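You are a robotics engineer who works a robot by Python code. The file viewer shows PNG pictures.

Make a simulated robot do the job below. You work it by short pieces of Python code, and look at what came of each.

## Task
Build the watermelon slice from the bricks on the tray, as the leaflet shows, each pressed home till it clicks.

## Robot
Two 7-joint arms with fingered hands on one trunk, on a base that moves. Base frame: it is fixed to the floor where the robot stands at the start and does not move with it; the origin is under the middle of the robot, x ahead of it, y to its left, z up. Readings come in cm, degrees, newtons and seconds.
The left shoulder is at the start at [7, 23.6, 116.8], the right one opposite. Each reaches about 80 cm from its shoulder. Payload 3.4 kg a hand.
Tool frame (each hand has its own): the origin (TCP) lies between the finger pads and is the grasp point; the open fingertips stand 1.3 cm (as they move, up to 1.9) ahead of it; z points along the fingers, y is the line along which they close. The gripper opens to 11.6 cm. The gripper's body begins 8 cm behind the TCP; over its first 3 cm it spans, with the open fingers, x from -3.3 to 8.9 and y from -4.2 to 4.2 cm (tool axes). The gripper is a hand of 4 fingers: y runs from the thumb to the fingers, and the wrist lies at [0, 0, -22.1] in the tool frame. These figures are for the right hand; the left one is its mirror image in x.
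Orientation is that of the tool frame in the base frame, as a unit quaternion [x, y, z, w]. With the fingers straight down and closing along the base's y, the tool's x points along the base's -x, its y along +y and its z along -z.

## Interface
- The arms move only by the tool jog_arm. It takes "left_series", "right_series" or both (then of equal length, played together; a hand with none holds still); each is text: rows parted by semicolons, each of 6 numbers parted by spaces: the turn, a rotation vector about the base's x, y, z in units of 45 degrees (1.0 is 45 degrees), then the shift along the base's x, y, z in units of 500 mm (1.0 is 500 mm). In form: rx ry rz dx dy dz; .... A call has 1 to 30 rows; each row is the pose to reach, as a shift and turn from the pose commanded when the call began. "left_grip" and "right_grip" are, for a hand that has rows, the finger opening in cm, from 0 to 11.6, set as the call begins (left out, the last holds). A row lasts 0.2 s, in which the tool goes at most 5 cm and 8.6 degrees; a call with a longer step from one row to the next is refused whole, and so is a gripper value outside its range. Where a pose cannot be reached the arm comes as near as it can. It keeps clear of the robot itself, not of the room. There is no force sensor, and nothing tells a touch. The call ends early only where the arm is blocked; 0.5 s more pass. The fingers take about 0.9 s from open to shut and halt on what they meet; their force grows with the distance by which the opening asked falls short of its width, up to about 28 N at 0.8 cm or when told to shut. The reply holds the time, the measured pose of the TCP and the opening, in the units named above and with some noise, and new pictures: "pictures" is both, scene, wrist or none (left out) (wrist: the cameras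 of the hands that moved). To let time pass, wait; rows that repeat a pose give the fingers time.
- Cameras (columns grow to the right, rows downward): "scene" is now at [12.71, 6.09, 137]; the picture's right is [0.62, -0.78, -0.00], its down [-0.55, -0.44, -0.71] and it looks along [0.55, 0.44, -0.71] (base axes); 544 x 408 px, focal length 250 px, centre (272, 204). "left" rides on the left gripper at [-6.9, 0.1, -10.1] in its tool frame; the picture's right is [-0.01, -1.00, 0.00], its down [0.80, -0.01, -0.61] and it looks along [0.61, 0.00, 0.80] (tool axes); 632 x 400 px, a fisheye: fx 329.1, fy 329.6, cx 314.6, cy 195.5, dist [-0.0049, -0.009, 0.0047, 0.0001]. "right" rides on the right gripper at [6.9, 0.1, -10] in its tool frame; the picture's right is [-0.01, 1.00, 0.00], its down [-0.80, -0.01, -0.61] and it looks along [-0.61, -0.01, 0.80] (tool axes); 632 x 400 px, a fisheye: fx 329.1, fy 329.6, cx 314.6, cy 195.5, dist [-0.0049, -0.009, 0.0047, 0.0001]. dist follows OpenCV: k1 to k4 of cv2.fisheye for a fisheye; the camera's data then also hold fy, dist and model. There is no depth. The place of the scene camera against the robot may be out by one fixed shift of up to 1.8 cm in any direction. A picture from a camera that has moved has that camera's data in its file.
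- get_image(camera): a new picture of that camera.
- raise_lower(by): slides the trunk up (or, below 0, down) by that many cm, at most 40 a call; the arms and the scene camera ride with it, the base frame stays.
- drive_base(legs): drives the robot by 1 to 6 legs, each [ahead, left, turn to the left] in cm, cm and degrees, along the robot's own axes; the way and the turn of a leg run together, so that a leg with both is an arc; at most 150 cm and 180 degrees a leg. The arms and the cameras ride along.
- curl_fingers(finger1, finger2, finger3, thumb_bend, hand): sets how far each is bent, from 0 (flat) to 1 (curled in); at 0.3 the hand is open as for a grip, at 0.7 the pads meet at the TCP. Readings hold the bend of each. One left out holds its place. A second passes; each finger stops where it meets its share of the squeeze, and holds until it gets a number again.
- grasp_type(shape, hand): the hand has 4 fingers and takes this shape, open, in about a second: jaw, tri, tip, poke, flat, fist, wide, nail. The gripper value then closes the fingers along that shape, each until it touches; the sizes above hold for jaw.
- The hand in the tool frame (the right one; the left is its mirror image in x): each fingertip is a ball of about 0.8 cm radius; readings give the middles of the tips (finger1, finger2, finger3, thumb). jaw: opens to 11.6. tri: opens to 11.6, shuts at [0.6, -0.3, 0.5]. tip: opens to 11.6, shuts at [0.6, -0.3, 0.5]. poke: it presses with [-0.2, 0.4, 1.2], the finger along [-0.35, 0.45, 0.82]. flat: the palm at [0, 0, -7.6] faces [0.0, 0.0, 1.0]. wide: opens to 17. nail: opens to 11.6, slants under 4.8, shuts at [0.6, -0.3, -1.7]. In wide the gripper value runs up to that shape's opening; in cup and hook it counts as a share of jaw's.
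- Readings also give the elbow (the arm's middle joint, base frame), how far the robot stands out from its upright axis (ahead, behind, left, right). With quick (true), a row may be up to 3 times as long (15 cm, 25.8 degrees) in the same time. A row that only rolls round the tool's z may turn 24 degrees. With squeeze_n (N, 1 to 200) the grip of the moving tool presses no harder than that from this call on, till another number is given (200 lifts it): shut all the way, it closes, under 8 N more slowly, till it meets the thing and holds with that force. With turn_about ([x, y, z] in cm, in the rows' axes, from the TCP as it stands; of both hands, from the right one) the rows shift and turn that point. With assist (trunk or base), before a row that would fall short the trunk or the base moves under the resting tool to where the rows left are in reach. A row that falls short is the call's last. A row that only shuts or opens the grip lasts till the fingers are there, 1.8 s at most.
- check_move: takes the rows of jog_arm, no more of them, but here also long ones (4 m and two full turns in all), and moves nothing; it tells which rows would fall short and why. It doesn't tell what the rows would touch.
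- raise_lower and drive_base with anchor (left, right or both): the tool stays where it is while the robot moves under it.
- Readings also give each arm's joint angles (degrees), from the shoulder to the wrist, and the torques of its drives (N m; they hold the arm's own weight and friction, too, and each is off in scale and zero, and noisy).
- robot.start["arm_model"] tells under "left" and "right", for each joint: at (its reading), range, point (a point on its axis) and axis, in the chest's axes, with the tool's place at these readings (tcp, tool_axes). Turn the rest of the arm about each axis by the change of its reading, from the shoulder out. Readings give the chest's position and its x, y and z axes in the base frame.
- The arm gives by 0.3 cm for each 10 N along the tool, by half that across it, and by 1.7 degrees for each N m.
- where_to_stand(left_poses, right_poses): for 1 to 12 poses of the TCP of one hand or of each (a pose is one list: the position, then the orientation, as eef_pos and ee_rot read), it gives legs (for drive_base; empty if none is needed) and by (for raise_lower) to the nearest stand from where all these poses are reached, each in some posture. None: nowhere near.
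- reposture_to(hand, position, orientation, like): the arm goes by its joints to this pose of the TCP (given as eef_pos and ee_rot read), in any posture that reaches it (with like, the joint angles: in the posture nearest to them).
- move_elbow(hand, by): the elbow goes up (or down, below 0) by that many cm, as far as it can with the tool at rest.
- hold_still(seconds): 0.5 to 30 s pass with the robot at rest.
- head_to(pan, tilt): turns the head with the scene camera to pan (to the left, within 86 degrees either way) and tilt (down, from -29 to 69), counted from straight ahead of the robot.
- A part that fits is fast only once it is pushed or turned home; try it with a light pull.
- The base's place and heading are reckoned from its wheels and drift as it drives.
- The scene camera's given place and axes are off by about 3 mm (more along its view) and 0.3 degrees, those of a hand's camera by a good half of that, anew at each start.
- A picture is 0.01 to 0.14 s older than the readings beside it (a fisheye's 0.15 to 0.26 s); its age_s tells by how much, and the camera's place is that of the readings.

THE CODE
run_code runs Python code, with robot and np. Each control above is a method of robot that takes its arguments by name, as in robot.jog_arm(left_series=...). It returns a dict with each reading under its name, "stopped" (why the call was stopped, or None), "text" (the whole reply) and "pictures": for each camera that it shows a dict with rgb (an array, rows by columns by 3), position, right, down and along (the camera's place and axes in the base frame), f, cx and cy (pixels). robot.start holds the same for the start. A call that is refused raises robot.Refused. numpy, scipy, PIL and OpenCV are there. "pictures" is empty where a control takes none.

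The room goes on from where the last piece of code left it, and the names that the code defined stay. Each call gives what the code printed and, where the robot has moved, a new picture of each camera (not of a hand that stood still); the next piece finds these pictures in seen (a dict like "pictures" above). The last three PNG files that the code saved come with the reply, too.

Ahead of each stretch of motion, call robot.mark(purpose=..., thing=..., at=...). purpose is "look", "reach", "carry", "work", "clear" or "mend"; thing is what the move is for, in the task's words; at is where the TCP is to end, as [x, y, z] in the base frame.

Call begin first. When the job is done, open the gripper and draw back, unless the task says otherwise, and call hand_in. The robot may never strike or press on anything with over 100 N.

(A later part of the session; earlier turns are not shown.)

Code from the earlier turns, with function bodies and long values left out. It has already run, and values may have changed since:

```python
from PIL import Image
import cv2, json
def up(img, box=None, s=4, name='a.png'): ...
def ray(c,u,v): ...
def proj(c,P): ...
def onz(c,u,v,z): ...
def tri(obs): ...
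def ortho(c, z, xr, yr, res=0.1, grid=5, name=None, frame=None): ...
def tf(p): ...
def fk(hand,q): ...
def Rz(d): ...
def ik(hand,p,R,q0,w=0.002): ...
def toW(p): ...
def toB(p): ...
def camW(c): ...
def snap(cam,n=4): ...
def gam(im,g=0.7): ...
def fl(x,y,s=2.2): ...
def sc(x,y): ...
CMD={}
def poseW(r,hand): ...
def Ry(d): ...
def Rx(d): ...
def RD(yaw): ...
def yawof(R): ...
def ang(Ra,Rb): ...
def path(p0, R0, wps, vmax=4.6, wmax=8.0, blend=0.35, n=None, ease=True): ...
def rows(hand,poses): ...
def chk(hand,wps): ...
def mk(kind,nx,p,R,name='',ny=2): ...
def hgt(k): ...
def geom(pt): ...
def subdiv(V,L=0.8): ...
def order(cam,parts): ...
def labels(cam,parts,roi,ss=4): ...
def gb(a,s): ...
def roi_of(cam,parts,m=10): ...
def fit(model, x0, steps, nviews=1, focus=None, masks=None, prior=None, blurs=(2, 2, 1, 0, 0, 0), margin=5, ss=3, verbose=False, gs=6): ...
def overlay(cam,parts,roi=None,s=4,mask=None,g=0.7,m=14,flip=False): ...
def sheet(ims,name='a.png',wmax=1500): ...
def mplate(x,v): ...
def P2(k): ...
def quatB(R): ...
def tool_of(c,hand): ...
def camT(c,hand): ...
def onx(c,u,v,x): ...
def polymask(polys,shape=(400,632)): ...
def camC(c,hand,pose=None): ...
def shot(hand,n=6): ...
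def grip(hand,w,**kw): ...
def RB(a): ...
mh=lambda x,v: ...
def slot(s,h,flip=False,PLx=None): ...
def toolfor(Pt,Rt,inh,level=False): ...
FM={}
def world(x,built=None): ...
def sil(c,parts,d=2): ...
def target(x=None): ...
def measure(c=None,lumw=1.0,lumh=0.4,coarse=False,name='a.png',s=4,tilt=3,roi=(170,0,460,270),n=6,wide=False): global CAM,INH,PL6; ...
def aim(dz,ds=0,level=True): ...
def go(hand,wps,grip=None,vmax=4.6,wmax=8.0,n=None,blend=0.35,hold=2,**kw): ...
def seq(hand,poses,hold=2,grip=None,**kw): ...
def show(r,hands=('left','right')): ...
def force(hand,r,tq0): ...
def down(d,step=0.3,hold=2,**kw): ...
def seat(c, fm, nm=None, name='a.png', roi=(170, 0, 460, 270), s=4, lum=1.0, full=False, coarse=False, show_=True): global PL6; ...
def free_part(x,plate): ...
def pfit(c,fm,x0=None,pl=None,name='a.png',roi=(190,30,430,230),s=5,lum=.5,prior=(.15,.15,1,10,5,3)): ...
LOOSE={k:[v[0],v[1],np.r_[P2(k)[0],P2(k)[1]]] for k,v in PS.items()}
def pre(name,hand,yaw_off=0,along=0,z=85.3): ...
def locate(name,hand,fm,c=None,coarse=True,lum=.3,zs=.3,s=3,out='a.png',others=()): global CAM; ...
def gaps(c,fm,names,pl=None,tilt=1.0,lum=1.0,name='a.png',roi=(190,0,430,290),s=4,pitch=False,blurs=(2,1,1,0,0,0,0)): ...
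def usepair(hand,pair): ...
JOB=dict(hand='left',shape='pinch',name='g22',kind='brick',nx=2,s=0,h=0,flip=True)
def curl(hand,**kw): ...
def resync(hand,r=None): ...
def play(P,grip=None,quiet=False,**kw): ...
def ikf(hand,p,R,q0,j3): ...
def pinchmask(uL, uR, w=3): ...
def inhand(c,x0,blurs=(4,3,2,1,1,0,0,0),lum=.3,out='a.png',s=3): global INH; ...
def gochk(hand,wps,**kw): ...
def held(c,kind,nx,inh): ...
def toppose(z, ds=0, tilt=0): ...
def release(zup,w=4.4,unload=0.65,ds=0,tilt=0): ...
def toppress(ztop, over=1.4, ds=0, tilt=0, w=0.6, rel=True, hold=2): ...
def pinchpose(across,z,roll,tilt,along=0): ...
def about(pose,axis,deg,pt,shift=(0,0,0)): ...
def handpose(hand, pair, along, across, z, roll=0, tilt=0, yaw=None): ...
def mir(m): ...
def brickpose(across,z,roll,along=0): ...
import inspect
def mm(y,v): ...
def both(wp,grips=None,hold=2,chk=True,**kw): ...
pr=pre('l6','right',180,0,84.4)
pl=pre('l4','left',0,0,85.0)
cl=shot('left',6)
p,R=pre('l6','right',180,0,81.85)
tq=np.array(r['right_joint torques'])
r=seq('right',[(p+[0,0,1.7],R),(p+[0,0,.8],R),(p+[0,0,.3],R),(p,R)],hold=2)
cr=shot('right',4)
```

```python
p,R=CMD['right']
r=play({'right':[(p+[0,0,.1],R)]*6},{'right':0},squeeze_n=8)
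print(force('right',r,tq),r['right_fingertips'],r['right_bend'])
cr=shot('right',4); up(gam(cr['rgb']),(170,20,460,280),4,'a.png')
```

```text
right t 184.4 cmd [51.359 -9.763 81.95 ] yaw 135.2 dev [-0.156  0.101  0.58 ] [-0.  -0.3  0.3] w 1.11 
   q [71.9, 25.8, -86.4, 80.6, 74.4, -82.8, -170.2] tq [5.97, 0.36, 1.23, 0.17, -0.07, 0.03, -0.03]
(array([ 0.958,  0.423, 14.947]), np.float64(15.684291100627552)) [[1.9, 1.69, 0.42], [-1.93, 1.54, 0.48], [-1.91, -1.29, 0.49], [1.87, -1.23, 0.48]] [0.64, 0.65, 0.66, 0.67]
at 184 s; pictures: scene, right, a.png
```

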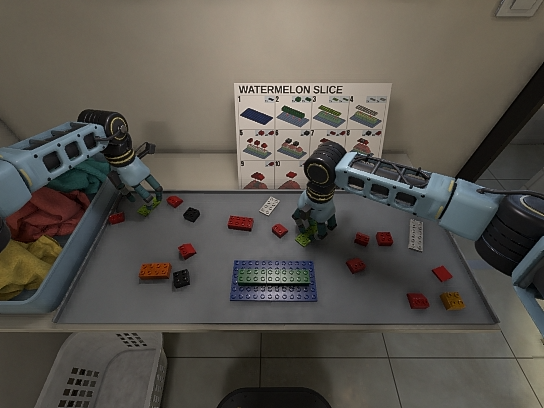

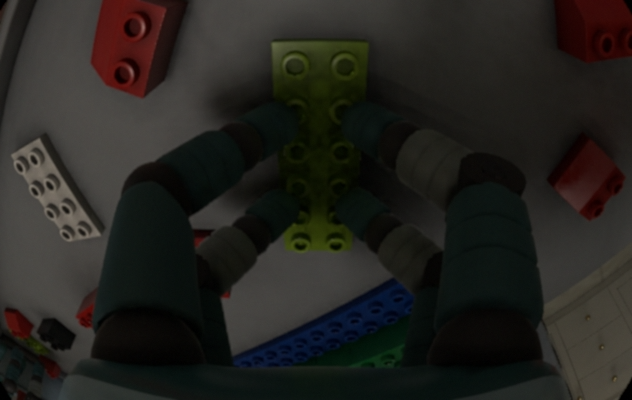

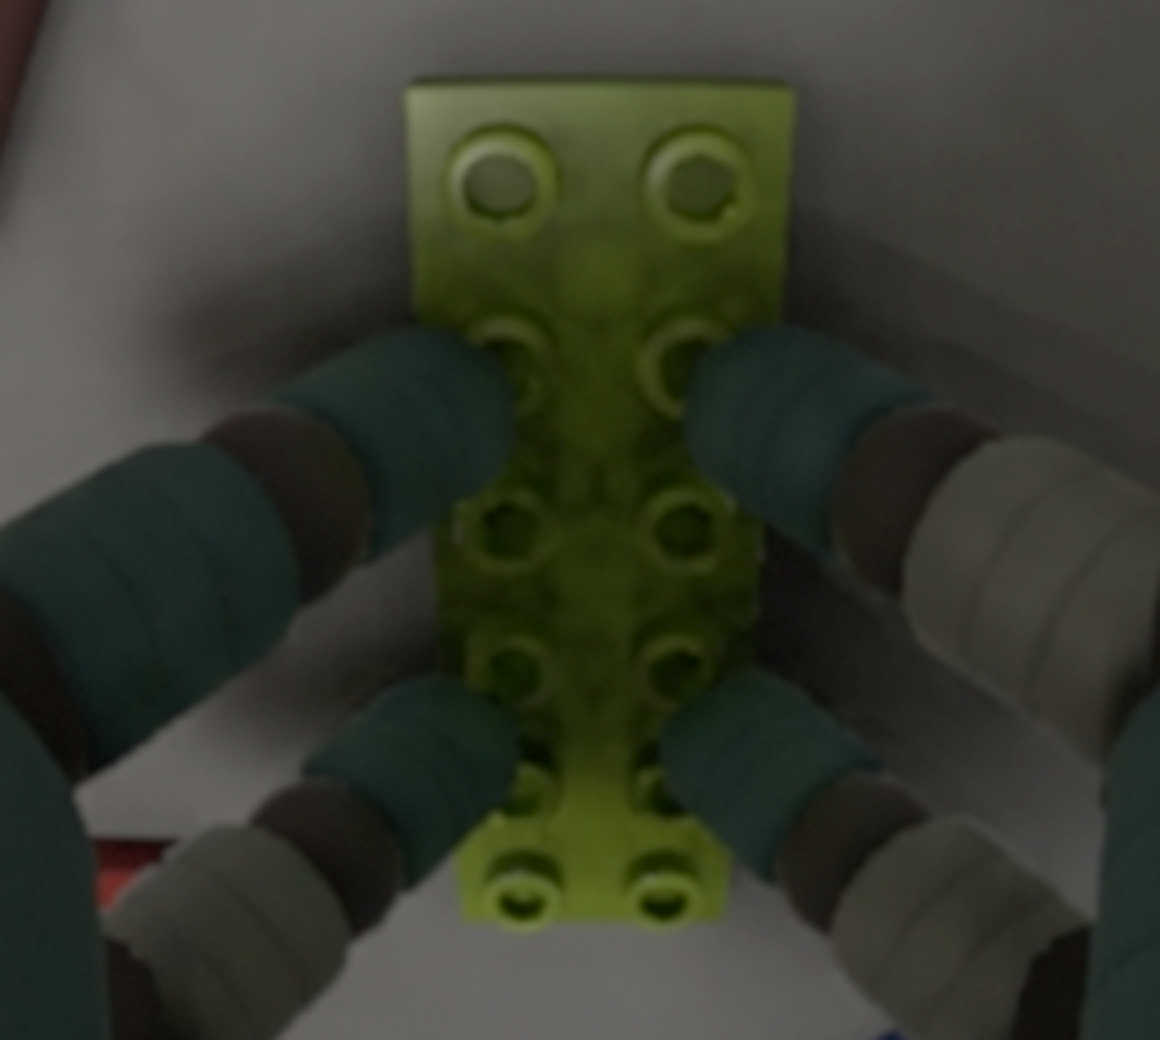

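```python
FM['right','studpinch']=polymask([[(302,128),(297,106),(280,98),(120,165),(80,400),(225,400),(262,245),(275,240),(303,210),(298,188),(275,185),(240,205),(222,190),(262,162),(295,146)],[(339,128),(345,104),(362,97),(530,165),(560,400),(400,400),(370,245),(358,238),(332,205),(345,188),(365,185),(400,205),(420,190),(375,162),(345,146)],[(0,355),(632,355),(632,400),(0,400)]])
JOB['shape']='studpinch'
inhand(cr,[0,.2,1.6,0,0,0],s=4)
```

```text
in hand [ 0.136  0.2    1.411  0.128 -0.083 -0.629] [0.009 0.005 0.015 0.276 0.136 0.058] [2.0]
at 184 s; pictures: a.png
```

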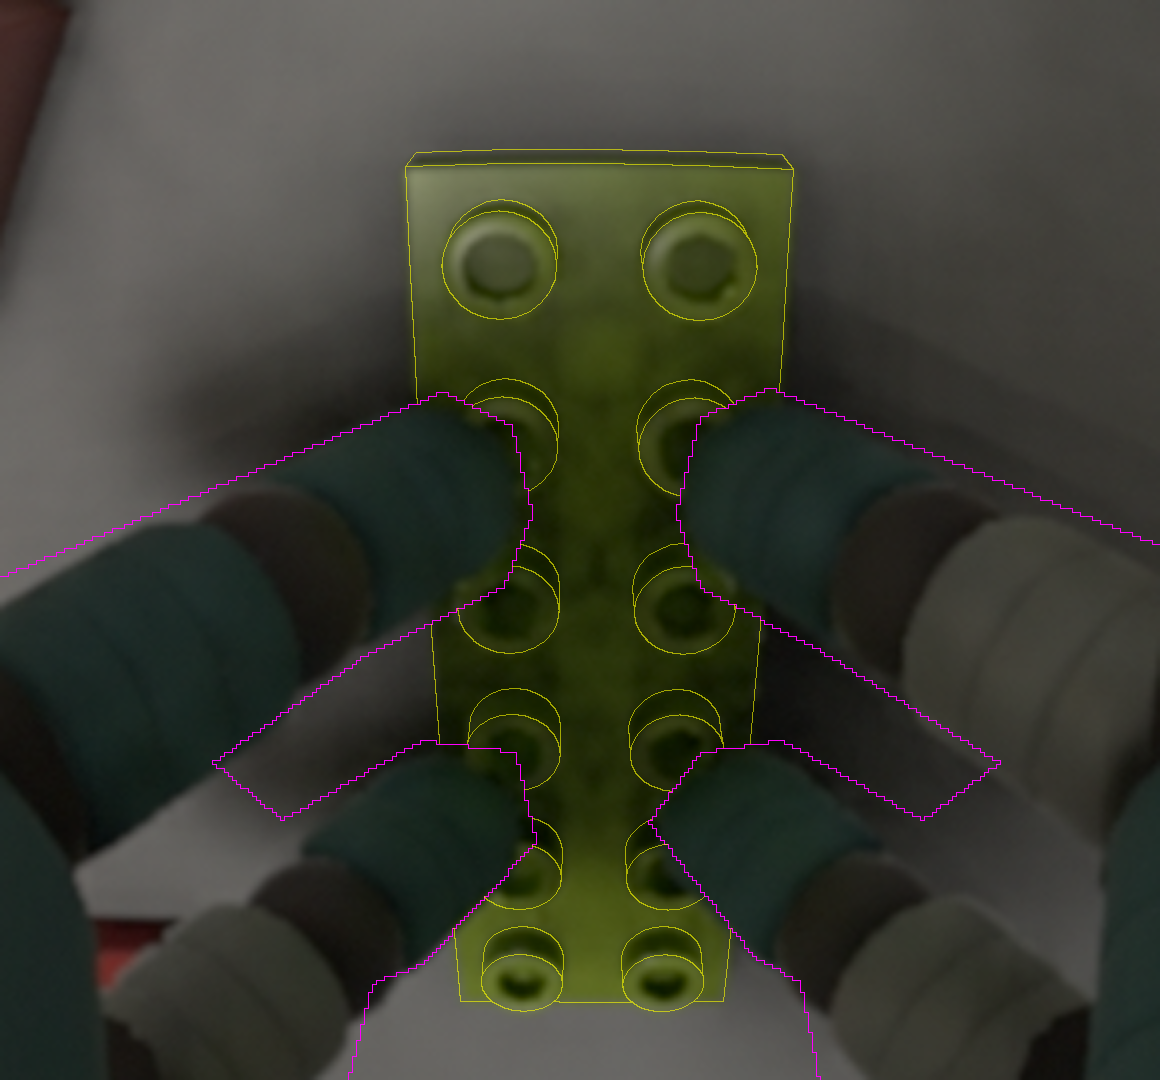

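```python
print([ (q['time_s'],q['right_gripper_width']) for q in cr['rs']])
p,R=CMD['right']
robot.mark(purpose='carry',thing='lime 2x6 plate',at=toB(p+[0,0,1.6]).tolist())
r=seq('right',[(p+[0,0,z],R) for z in (.25,.5,.8,1.2,1.6)],hold=2)
print(force('right',r,tq),r['right_fingertips'])
cr=shot('right',4); up(gam(cr['rgb']),(170,20,460,280),4,'a.png')
```

```text
Traceback (most recent call last):
  File "code102", line 1, in <module>
    print([ (q['time_s'],q['right_gripper_width']) for q in cr['rs']])
             ~^^^^^^^^^^
KeyError: 'time_s'
at 184 s; pictures: none, as the robot has not moved
```

```python
p,R=CMD['right']
robot.mark(purpose='carry',thing='lime 2x6 plate',at=toB(p+[0,0,1.6]).tolist())
r=seq('right',[(p+[0,0,z],R) for z in (.25,.5,.8,1.2,1.6)],hold=2)
print(force('right',r,tq),r['right_fingertips'])
cr=shot('right',4); up(gam(cr['rgb']),(170,20,460,280),4,'a.png')
```

```text
right t 186.3 cmd [51.359 -9.763 83.55 ] yaw 135.2 dev [-0.042  0.067 -0.02 ] [0.  0.  0.1] w 0.02 
   q [72.8, 26.6, -85.7, 82.2, 75.0, -84.3, -169.6] tq [13.11, -1.54, 5.6, 1.61, -0.08, 0.18, 0.0]
(array([ 0.688, -1.327,  0.006]), np.float64(0.0179095887060299)) [[1.84, 0.74, 0.5], [-1.91, 0.7, 0.39], [-1.88, -0.41, 0.49], [1.78, -0.39, 0.39]]
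at 186 s; pictures: scene, right, a.png
```

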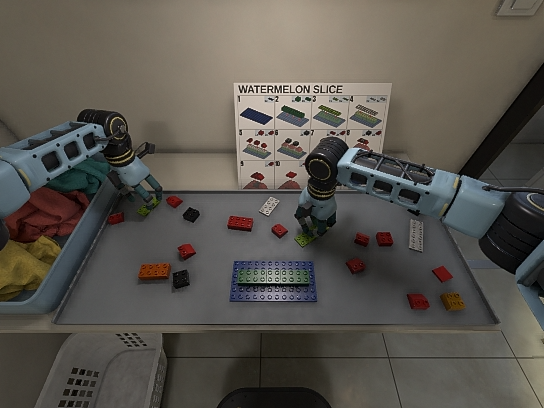

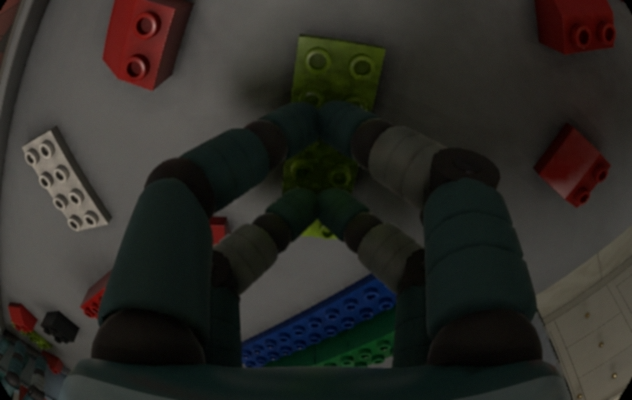

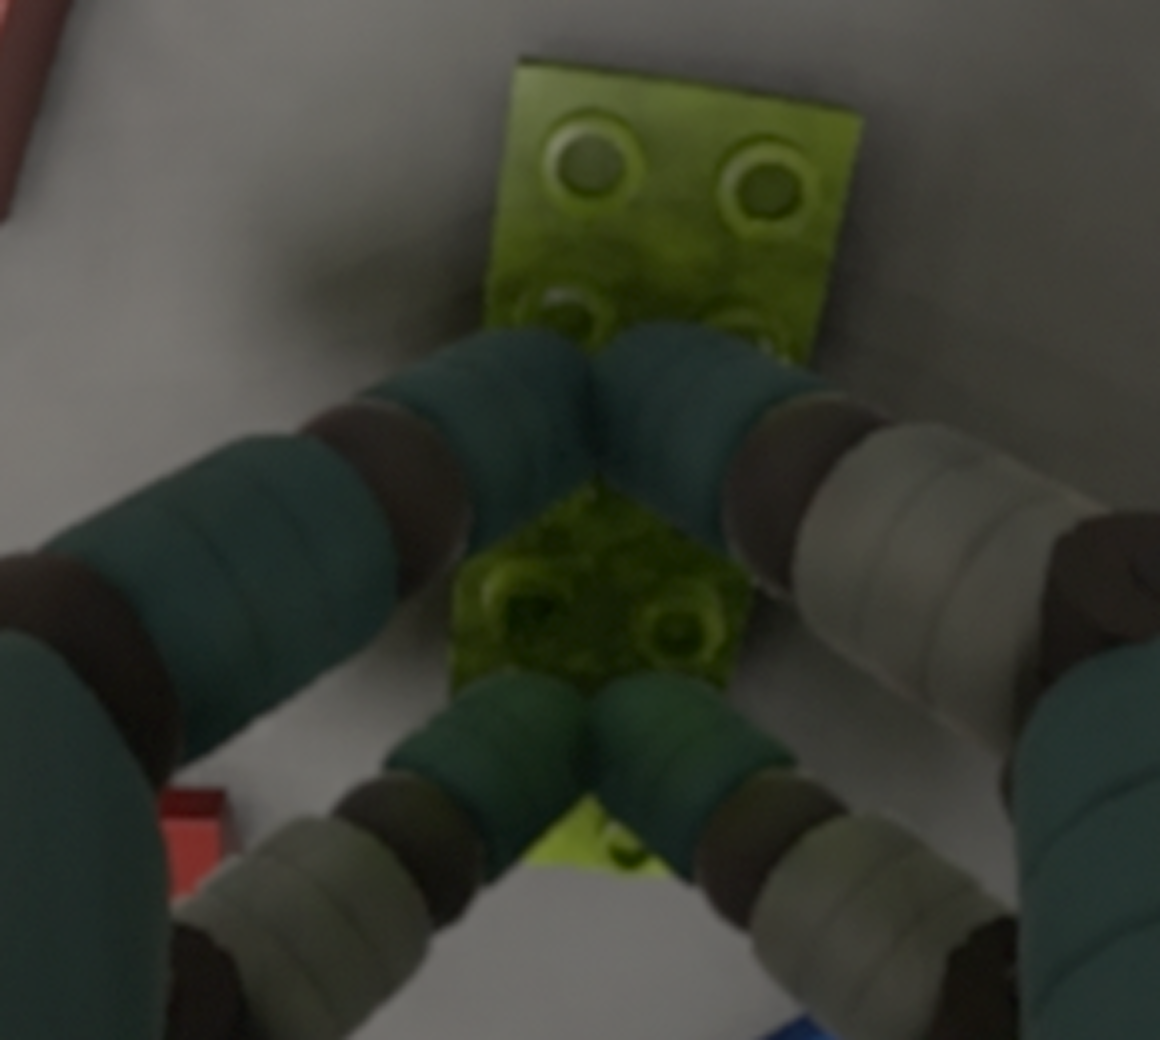

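```python
p,R=CMD['right']
robot.mark(purpose='mend',thing='lime 2x6 plate',at=toB(p+[0,0,1.9]).tolist())
r=seq('right',[(p+[0,0,z],R) for z in (.9,1.9)],hold=0)
r=robot.grasp_type(shape='nail',hand='right'); print(r['right_fingertips'],r['right_bend'])
r=play({'right':[CMD['right']]},{'right':4.2}); print(r['right_fingertips'],r['right_bend'])
print(r['text'])
cr=shot('right',4); up(gam(cr['rgb']),(60,0,572,400),3,'a.png')
```

```text
right t 187.7 cmd [51.359 -9.763 85.45 ] yaw 135.2 dev [-0.065  0.095  0.08 ] [0.  0.  0.2] w 0.02 
   q [74.3, 27.0, -84.6, 83.4, 76.0, -86.4, -169.2] tq [12.88, -0.75, 5.79, 1.46, -0.02, 0.12, -0.06]
[[1.88, 6.25, 0.66], [-1.9, 5.83, 0.68], [-1.92, -6.01, 0.75], [1.91, -6.1, 0.71]] [0.33, 0.35, 0.33, 0.29]
right t 191.0 cmd [51.359 -9.763 85.45 ] yaw 135.2 dev [-0.052  0.101  0.06 ] [0.  0.  0.1] w 4.18 
   q [74.3, 27.0, -84.6, 83.4, 76.0, -86.4, -169.2] tq [13.46, -0.67, 5.75, 1.11, -0.1, 0.16, -0.01]
[[1.92, 2.62, -1.46], [-1.95, 2.76, -1.51], [-1.9, -2.69, -1.46], [1.93, -2.76, -1.53]] [0.6, 0.6, 0.6, 0.48]
time_s: 191.0
left_eef_pos: [63.33, 84.72, 84.9]
left_ee_rot: [0.086, 0.996, 0.0, -0.002]
left_gripper_width: 4.6
left_shape: jaw
left_bend: [0.54, 0.54, 0.54, 0.54]
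left_fingertips: [[-1.9, 3.09, 0.46], [1.92, 3.13, 0.52], [1.88, -3.11, 0.48], [-1.83, -3.12, 0.51]]
left_joint angles: [83.2, 37.5, -98.2, 47.9, -85.8, 77.2, -106.1]
left_joint torques: [15.22, 0.4, 4.26, -1.24, 0.04, -0.14, 0.14]
left_elbow: [33.81, 78.29, 114.0]
right_eef_pos: [68.03, 38.73, 85.51]
right_ee_rot: [0.971, -0.241, 0.0, 0.0]
right_gripper_width: 4.18
right_shape: nail
right_bend: [0.6, 0.6, 0.6, 0.48]
right_fingertips: [[1.92, 2.62, -1.46], [-1.95, 2.76, -1.51], [-1.9, -2.69, -1.46], [1.93, -2.76, -1.53]]
right_joint angles: [74.3, 27.0, -84.6, 83.4, 76.0, -86.4, -169.2]
right_joint torques: [13.46, -0.67, 5.75, 1.11, -0.1, 0.16, -0.01]
right_elbow: [56.1, 10.4, 110.04]
right joints allow a turn about the tool's z of: [360.0, 0.0]
trunk travel left (down, up): [-67.5, 26.5]
robot x, y, heading: [16.12, 33.15, 16.8]
stands out: [69.3, 26.3, 44.4, 40.1]
chest position: [16.38, 33.42, 116.91]
chest axes: [[0.9572, 0.2893, -0.0035], [-0.2893, 0.9572, -0.0007], [0.0032, 0.0016, 1.0]]
head pan, tilt: [0.0, 49.9]
at 191 s; pictures: scene, right, a.png
```

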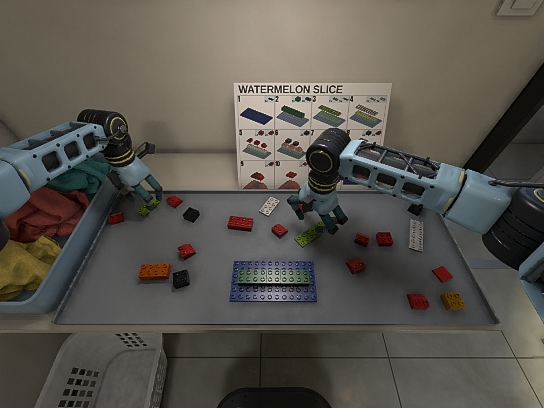

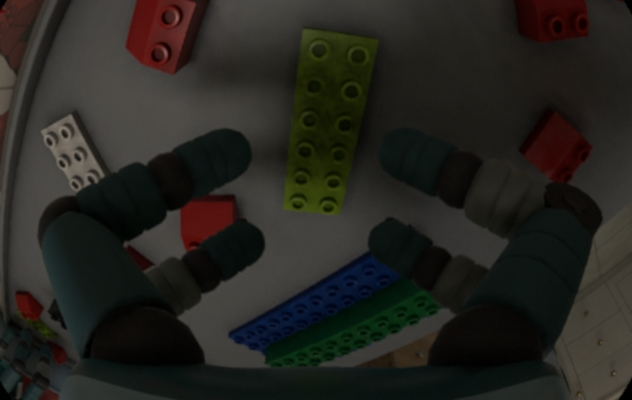

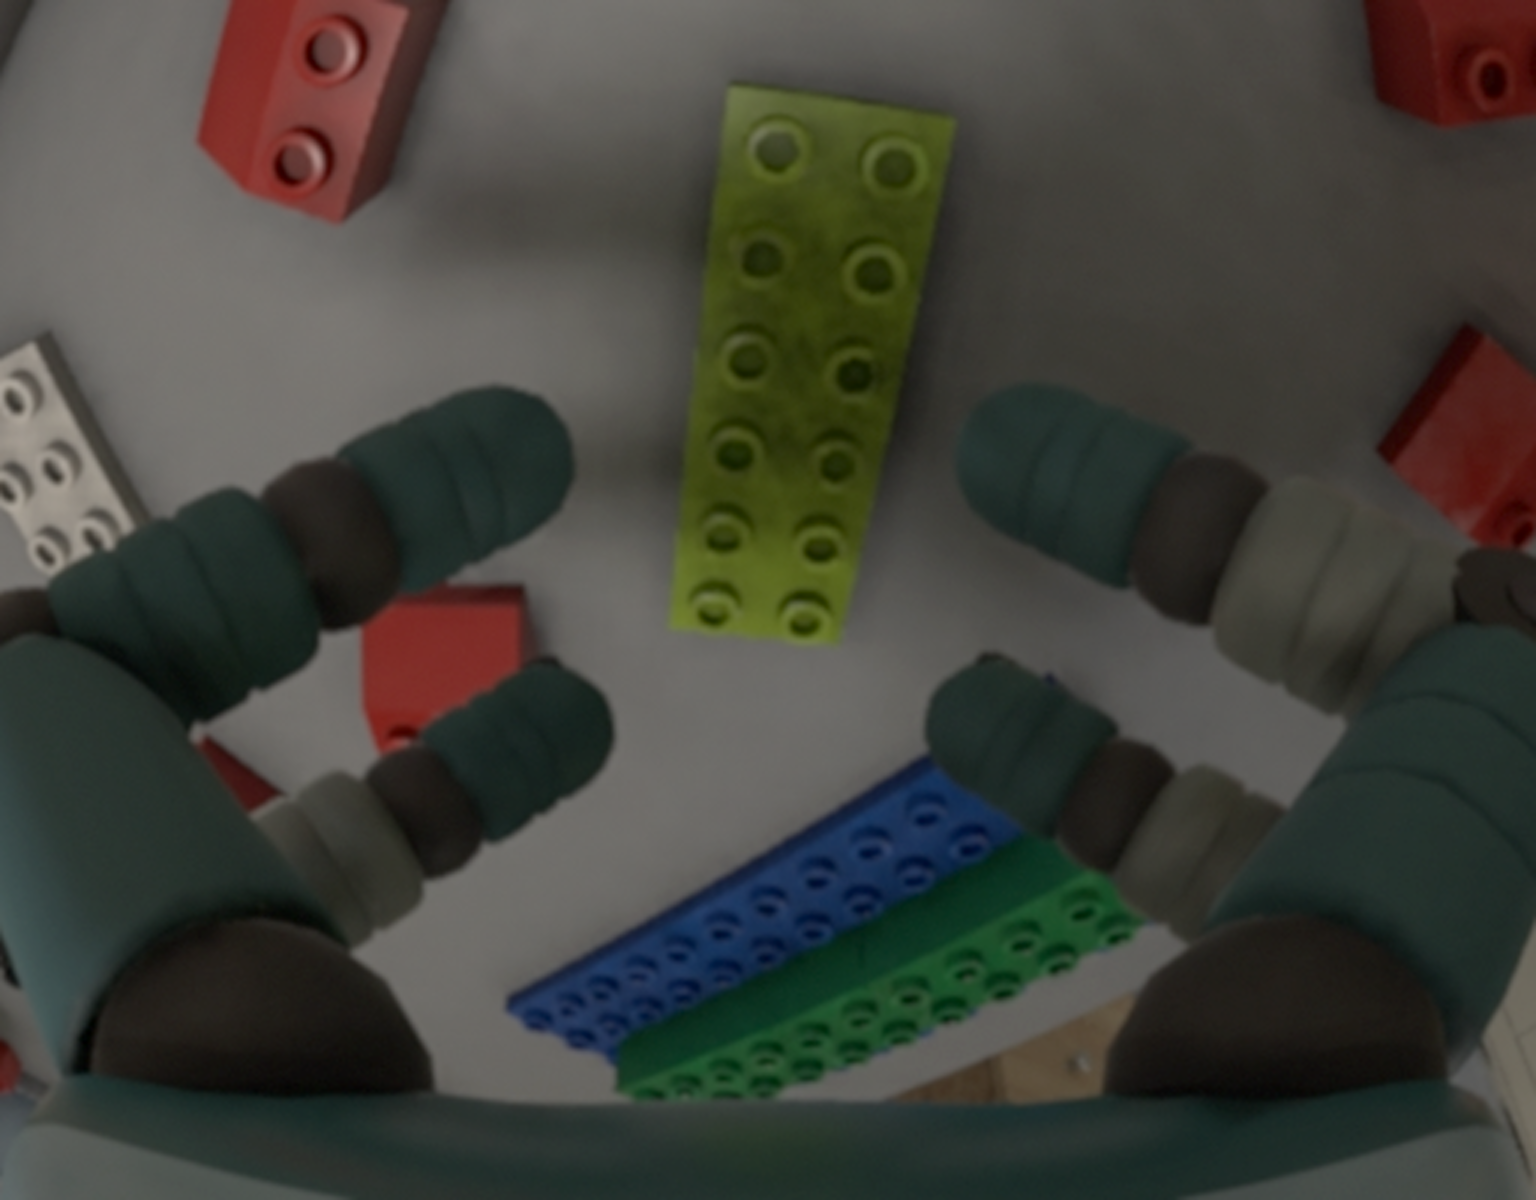

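```python
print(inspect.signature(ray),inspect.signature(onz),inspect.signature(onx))
def tool_pt(c,uv,xt):
    p,R=c['tool']; d=R.T@np.ravel(ray(c,*uv)); o=R.T@(c['position']-p); return o+d*(xt-o[0])/d[0]
try:
    for uv in [(228,152),(170,180),(62,215),(405,150),(459,180),(570,205)]: print(uv,tool_pt(cr,uv,1.92))
    for uv in [(244,240),(200,272),(243,220),(389,238),(431,268),(389,218)]: print(uv,tool_pt(cr,uv,-1.92))
except Exception as e: print(e)
FM['right','nailopen']=polymask([[(256,150),(245,127),(220,123),(30,195),(30,400),(230,400),(195,315),(268,250),(262,222),(240,214),(170,250),(150,232),(245,175)],[(375,150),(385,127),(408,122),(610,185),(600,400),(415,400),(440,318),(364,250),(370,222),(390,213),(470,250),(490,235),(385,175)],[(0,358),(632,358),(632,400),(0,400)]])
LOOSE['l6'][2]=LOOSE['l6'][2]+[-.5,-.5,-7]
x=locate('l6','right',FM['right','nailopen'],cr,out='a.png')
Image.fromarray(overlay(cr,[mk(LOOSE[n][0],LOOSE[n][1],[*LOOSE[n][2][:2],x[3]],LOOSE[n][2][2]) for n in ('s4','s5','s6','s7','w4')],roi=(0,0,632,400),s=2,mask=FM['right','nailopen'])).save('b.png')
```

```text
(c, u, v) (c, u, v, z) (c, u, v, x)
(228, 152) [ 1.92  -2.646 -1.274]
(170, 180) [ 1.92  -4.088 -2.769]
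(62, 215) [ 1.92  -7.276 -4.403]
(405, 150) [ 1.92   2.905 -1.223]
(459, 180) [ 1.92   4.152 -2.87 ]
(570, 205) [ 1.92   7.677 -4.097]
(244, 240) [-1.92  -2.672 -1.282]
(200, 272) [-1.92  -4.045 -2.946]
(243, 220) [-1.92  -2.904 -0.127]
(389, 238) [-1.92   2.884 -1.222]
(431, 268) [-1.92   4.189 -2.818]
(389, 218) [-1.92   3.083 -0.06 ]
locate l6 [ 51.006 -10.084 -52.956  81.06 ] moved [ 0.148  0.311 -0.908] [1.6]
at 191 s; pictures: a.png, b.png
```

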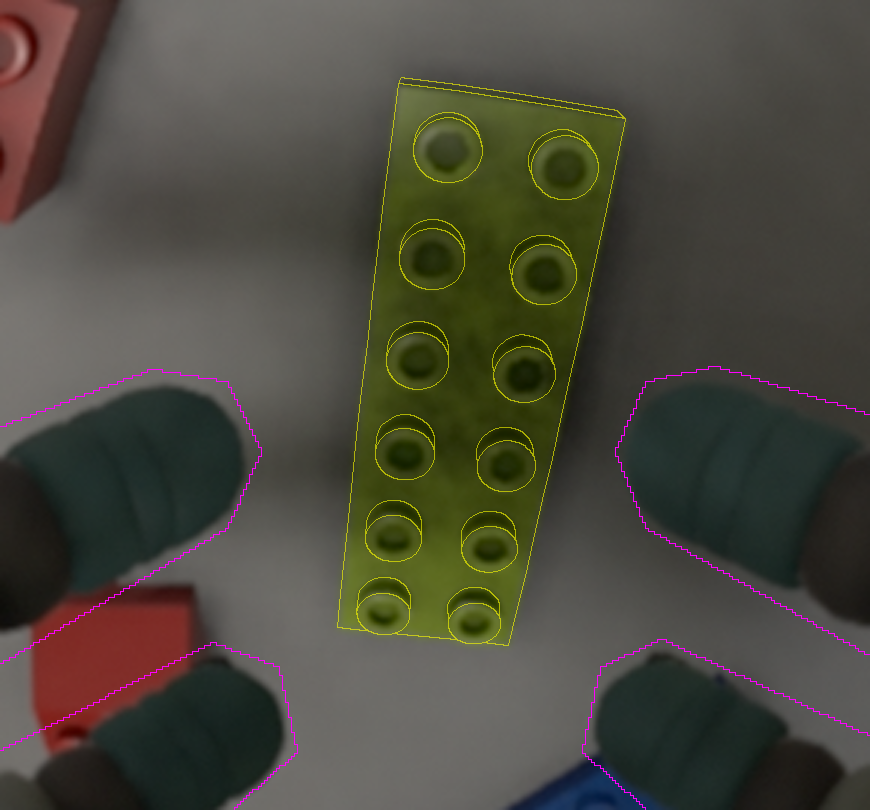

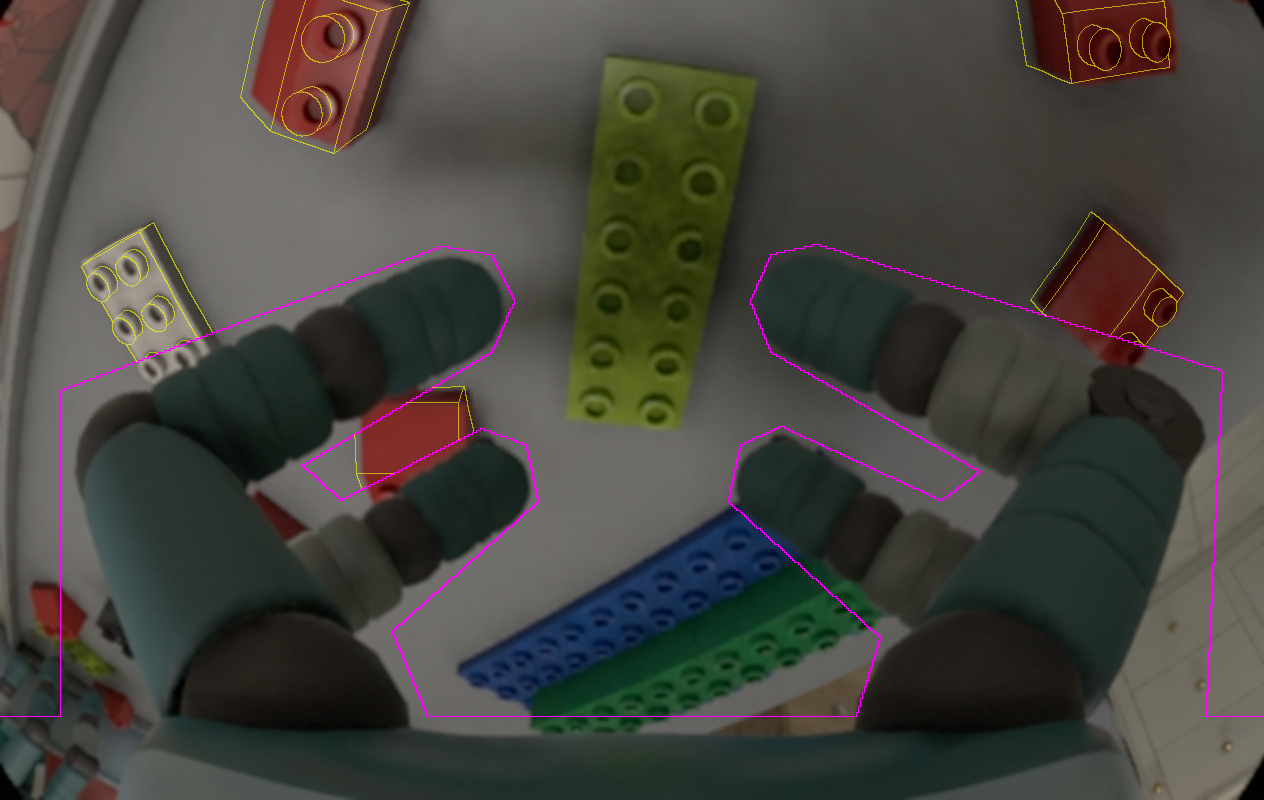

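```python
p,R=pre('l6','right',180,0,80.35)
robot.mark(purpose='reach',thing='lime 2x6 plate',at=toB(p).tolist())
tq=np.array(r['right_joint torques'])
r=seq('right',path(*CMD['right'],[(p+[0,0,1.6],R)],vmax=2.5,n=3)+[(p+[0,0,.9],R),(p+[0,0,.4],R),(p,R)],hold=2)
print(force('right',r,tq),r['right_fingertips'])
cr=shot('right',4); x=locate('l6','right',FM['right','nailopen'],cr,coarse=True,out='a.png',zs=1)
```

```text
right t 192.7 cmd [51.014 -9.978 80.35 ] yaw 127.0 dev [-0.066 -0.076  0.04 ] [-0.1  0.2  0. ] w 4.17 
   q [70.6, 26.2, -87.9, 80.4, 73.7, -80.9, -161.9] tq [12.41, -0.47, 5.38, 1.57, -0.02, 0.22, -0.1]
(array([1.201, 0.067, 1.028]), np.float64(1.8578012888673237)) [[1.92, 2.62, -1.46], [-1.95, 2.76, -1.51], [-1.9, -2.69, -1.46], [1.93, -2.76, -1.53]]
locate l6 [ 50.978  -9.989 -52.911  80.992] moved [-0.028  0.095  0.046] [1.4]
at 193 s; pictures: scene, right, a.png
```

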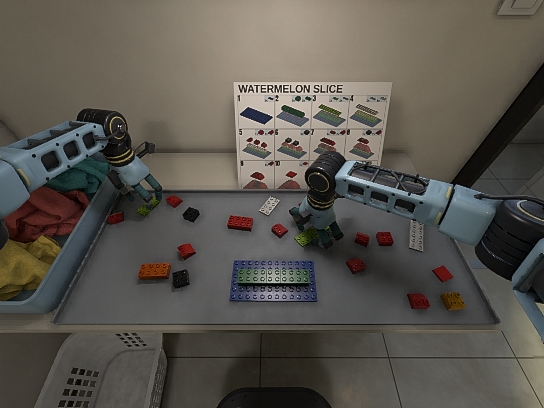

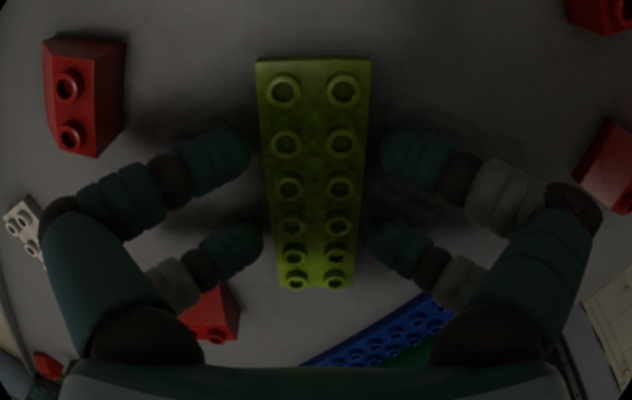

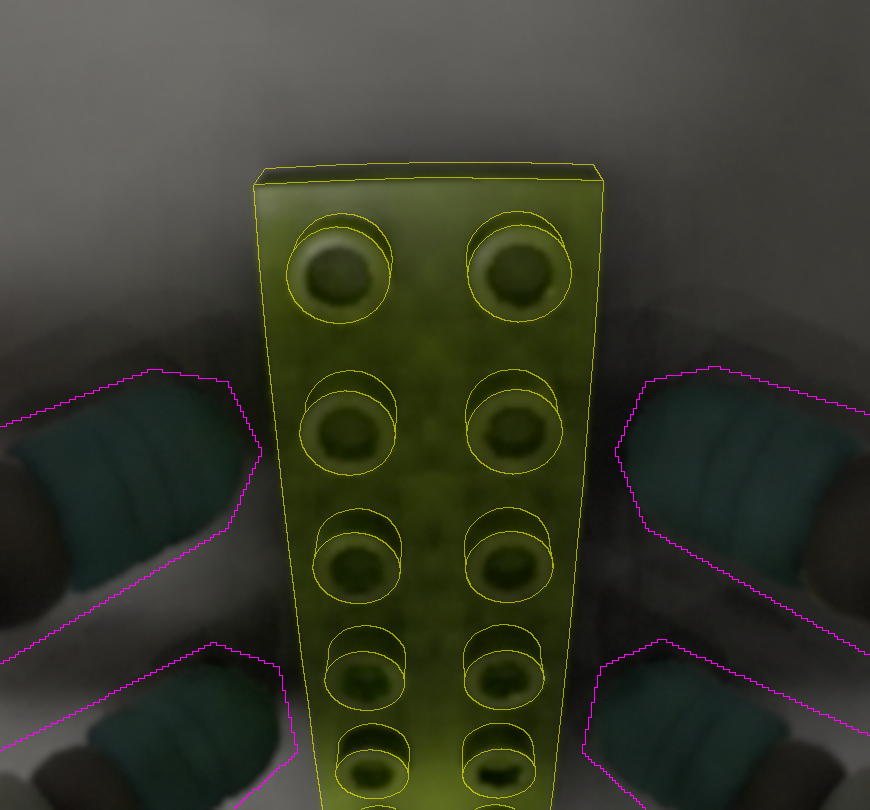

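```python
p,R=CMD['right']
r=seq('right',[(p-[0,0,.15],R)],hold=1); print(force('right',r,tq),r['right_fingertips'])
r=play({'right':[CMD['right']]},{'right':0},squeeze_n=5)
print(force('right',r,tq),r['right_fingertips'],r['right_bend'])
cr=shot('right',4); up(gam(cr['rgb']),(170,20,460,300),4,'a.png')
```

```text
right t 193.2 cmd [51.014 -9.978 80.2  ] yaw 127.0 dev [-0.043  0.     0.04 ] [-0.1  0.2  0. ] w 4.18 
   q [70.5, 26.0, -87.9, 80.1, 73.6, -80.7, -162.0] tq [12.06, -0.72, 4.93, 1.45, 0.02, 0.14, 0.0]
(array([ 1.241, -0.189,  2.068]), np.float64(2.8388999922983986)) [[1.92, 2.62, -1.46], [-1.95, 2.76, -1.51], [-1.9, -2.69, -1.46], [1.93, -2.76, -1.53]]
right t 194.7 cmd [51.014 -9.978 80.2  ] yaw 127.0 dev [-0.08  -0.124  0.11 ] [-0.3  0.2  0. ] w 1.62 
   q [70.6, 26.0, -87.8, 80.1, 73.7, -80.9, -161.9] tq [11.1, 0.21, 3.72, 0.27, -0.41, 0.37, -0.02]
(array([-1.374,  0.611,  6.699]), np.float64(5.985599551356219)) [[1.85, 1.73, -1.72], [-1.92, 1.68, -1.64], [-1.9, -1.75, -1.68], [1.94, -1.48, -1.82]] [0.7, 0.69, 0.69, 0.48]
at 195 s; pictures: scene, right, a.png
```

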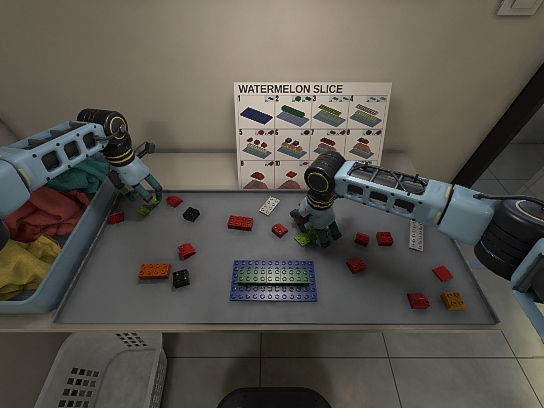

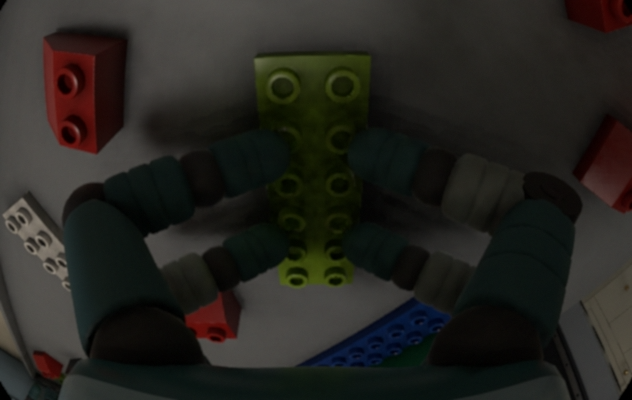

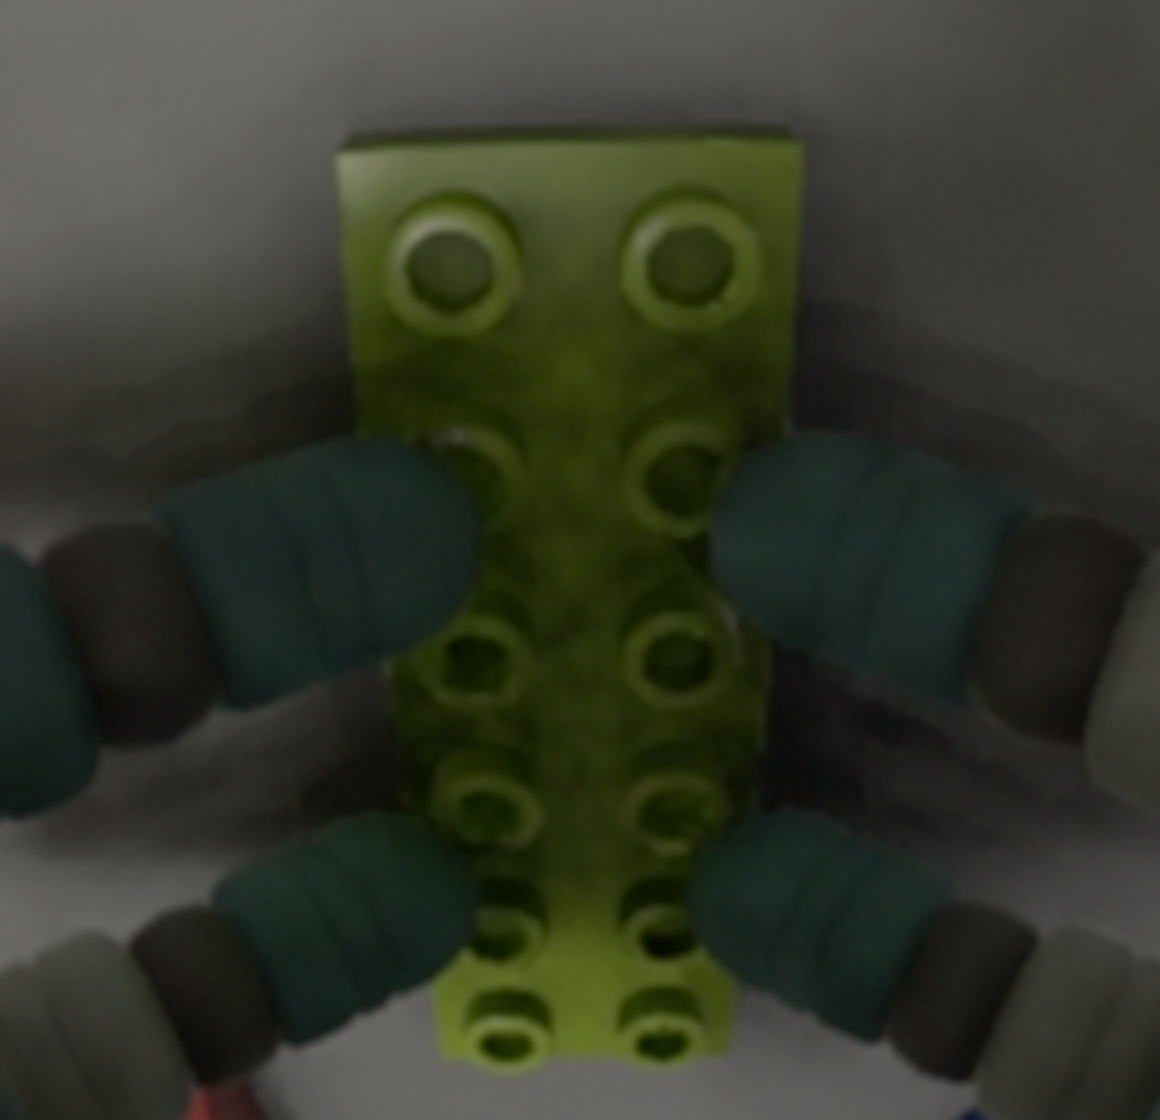

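```python
p,R=CMD['right']
robot.mark(purpose='carry',thing='lime 2x6 plate',at=toB(p+[0,0,1.6]).tolist())
r=seq('right',[(p+[0,0,z],R) for z in (.8,1.6)],hold=2)
print(force('right',r,tq),r['right_fingertips'])
cr=shot('right',4); up(gam(cr['rgb']),(170,20,460,300),4,'a.png')
```

```text
right t 196.0 cmd [51.014 -9.978 81.8  ] yaw 127.0 dev [-0.178  0.072 -0.02 ] [-0.1  0.2  0. ] w 0.0 
   q [71.6, 26.7, -87.0, 81.7, 74.4, -82.5, -161.5] tq [12.99, -1.04, 5.85, 1.66, -0.04, 0.21, -0.03]
(array([ 0.91 , -0.7  ,  0.033]), np.float64(0.3938863047451429)) [[1.94, 0.62, -1.85], [-1.83, 0.63, -1.79], [-1.84, -0.59, -1.85], [1.88, -0.59, -1.72]]
at 196 s; pictures: scene, right, a.png
```

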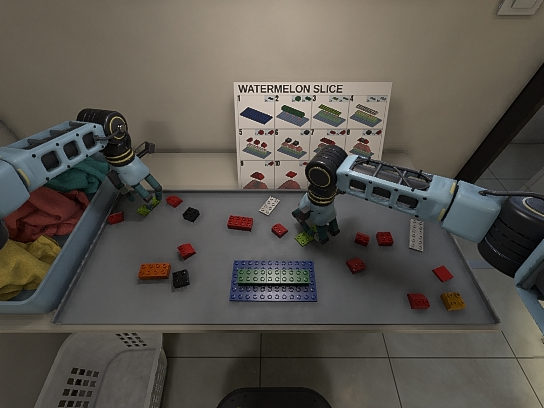

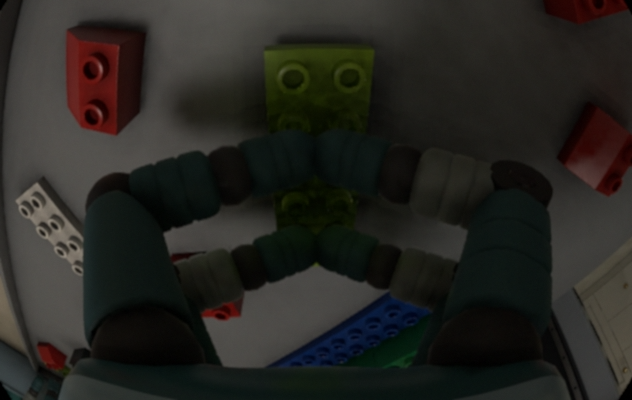

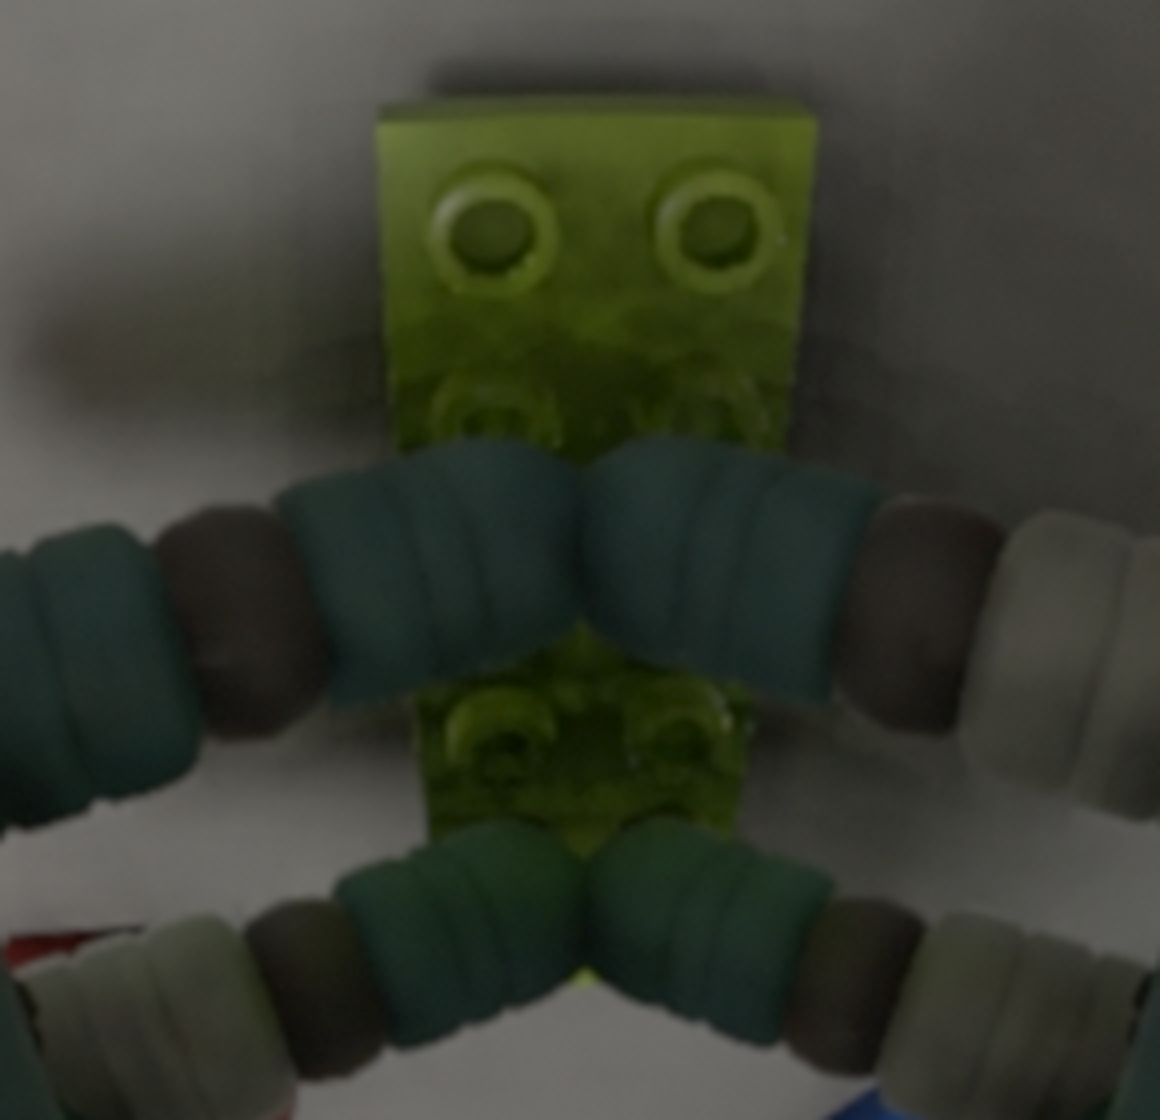

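```python
cr=shot('right',4)
FM['right','nailshut']=polymask([[(316,135),(300,126),(270,128),(80,170),(80,400),(225,400),(230,300),(316,268),(400,300),(400,400),(560,400),(560,165),(360,128),(330,126)]])^polymask([[(316,182),(255,200),(255,226),(290,220),(316,226),(340,220),(380,226),(380,200)]])
JOB['shape']='nailshut'
inhand(cr,[0.1,.1,.4,0,5,0],s=4)
up(gam(cr['rgb']),(170,20,460,300),4,'b.png')
```

```text
in hand [ 0.098  0.066  0.208 -5.214  4.111 -1.197] [0.011 0.011 0.023 0.636 0.326 0.121] [1.9]
at 196 s; pictures: a.png, b.png
```

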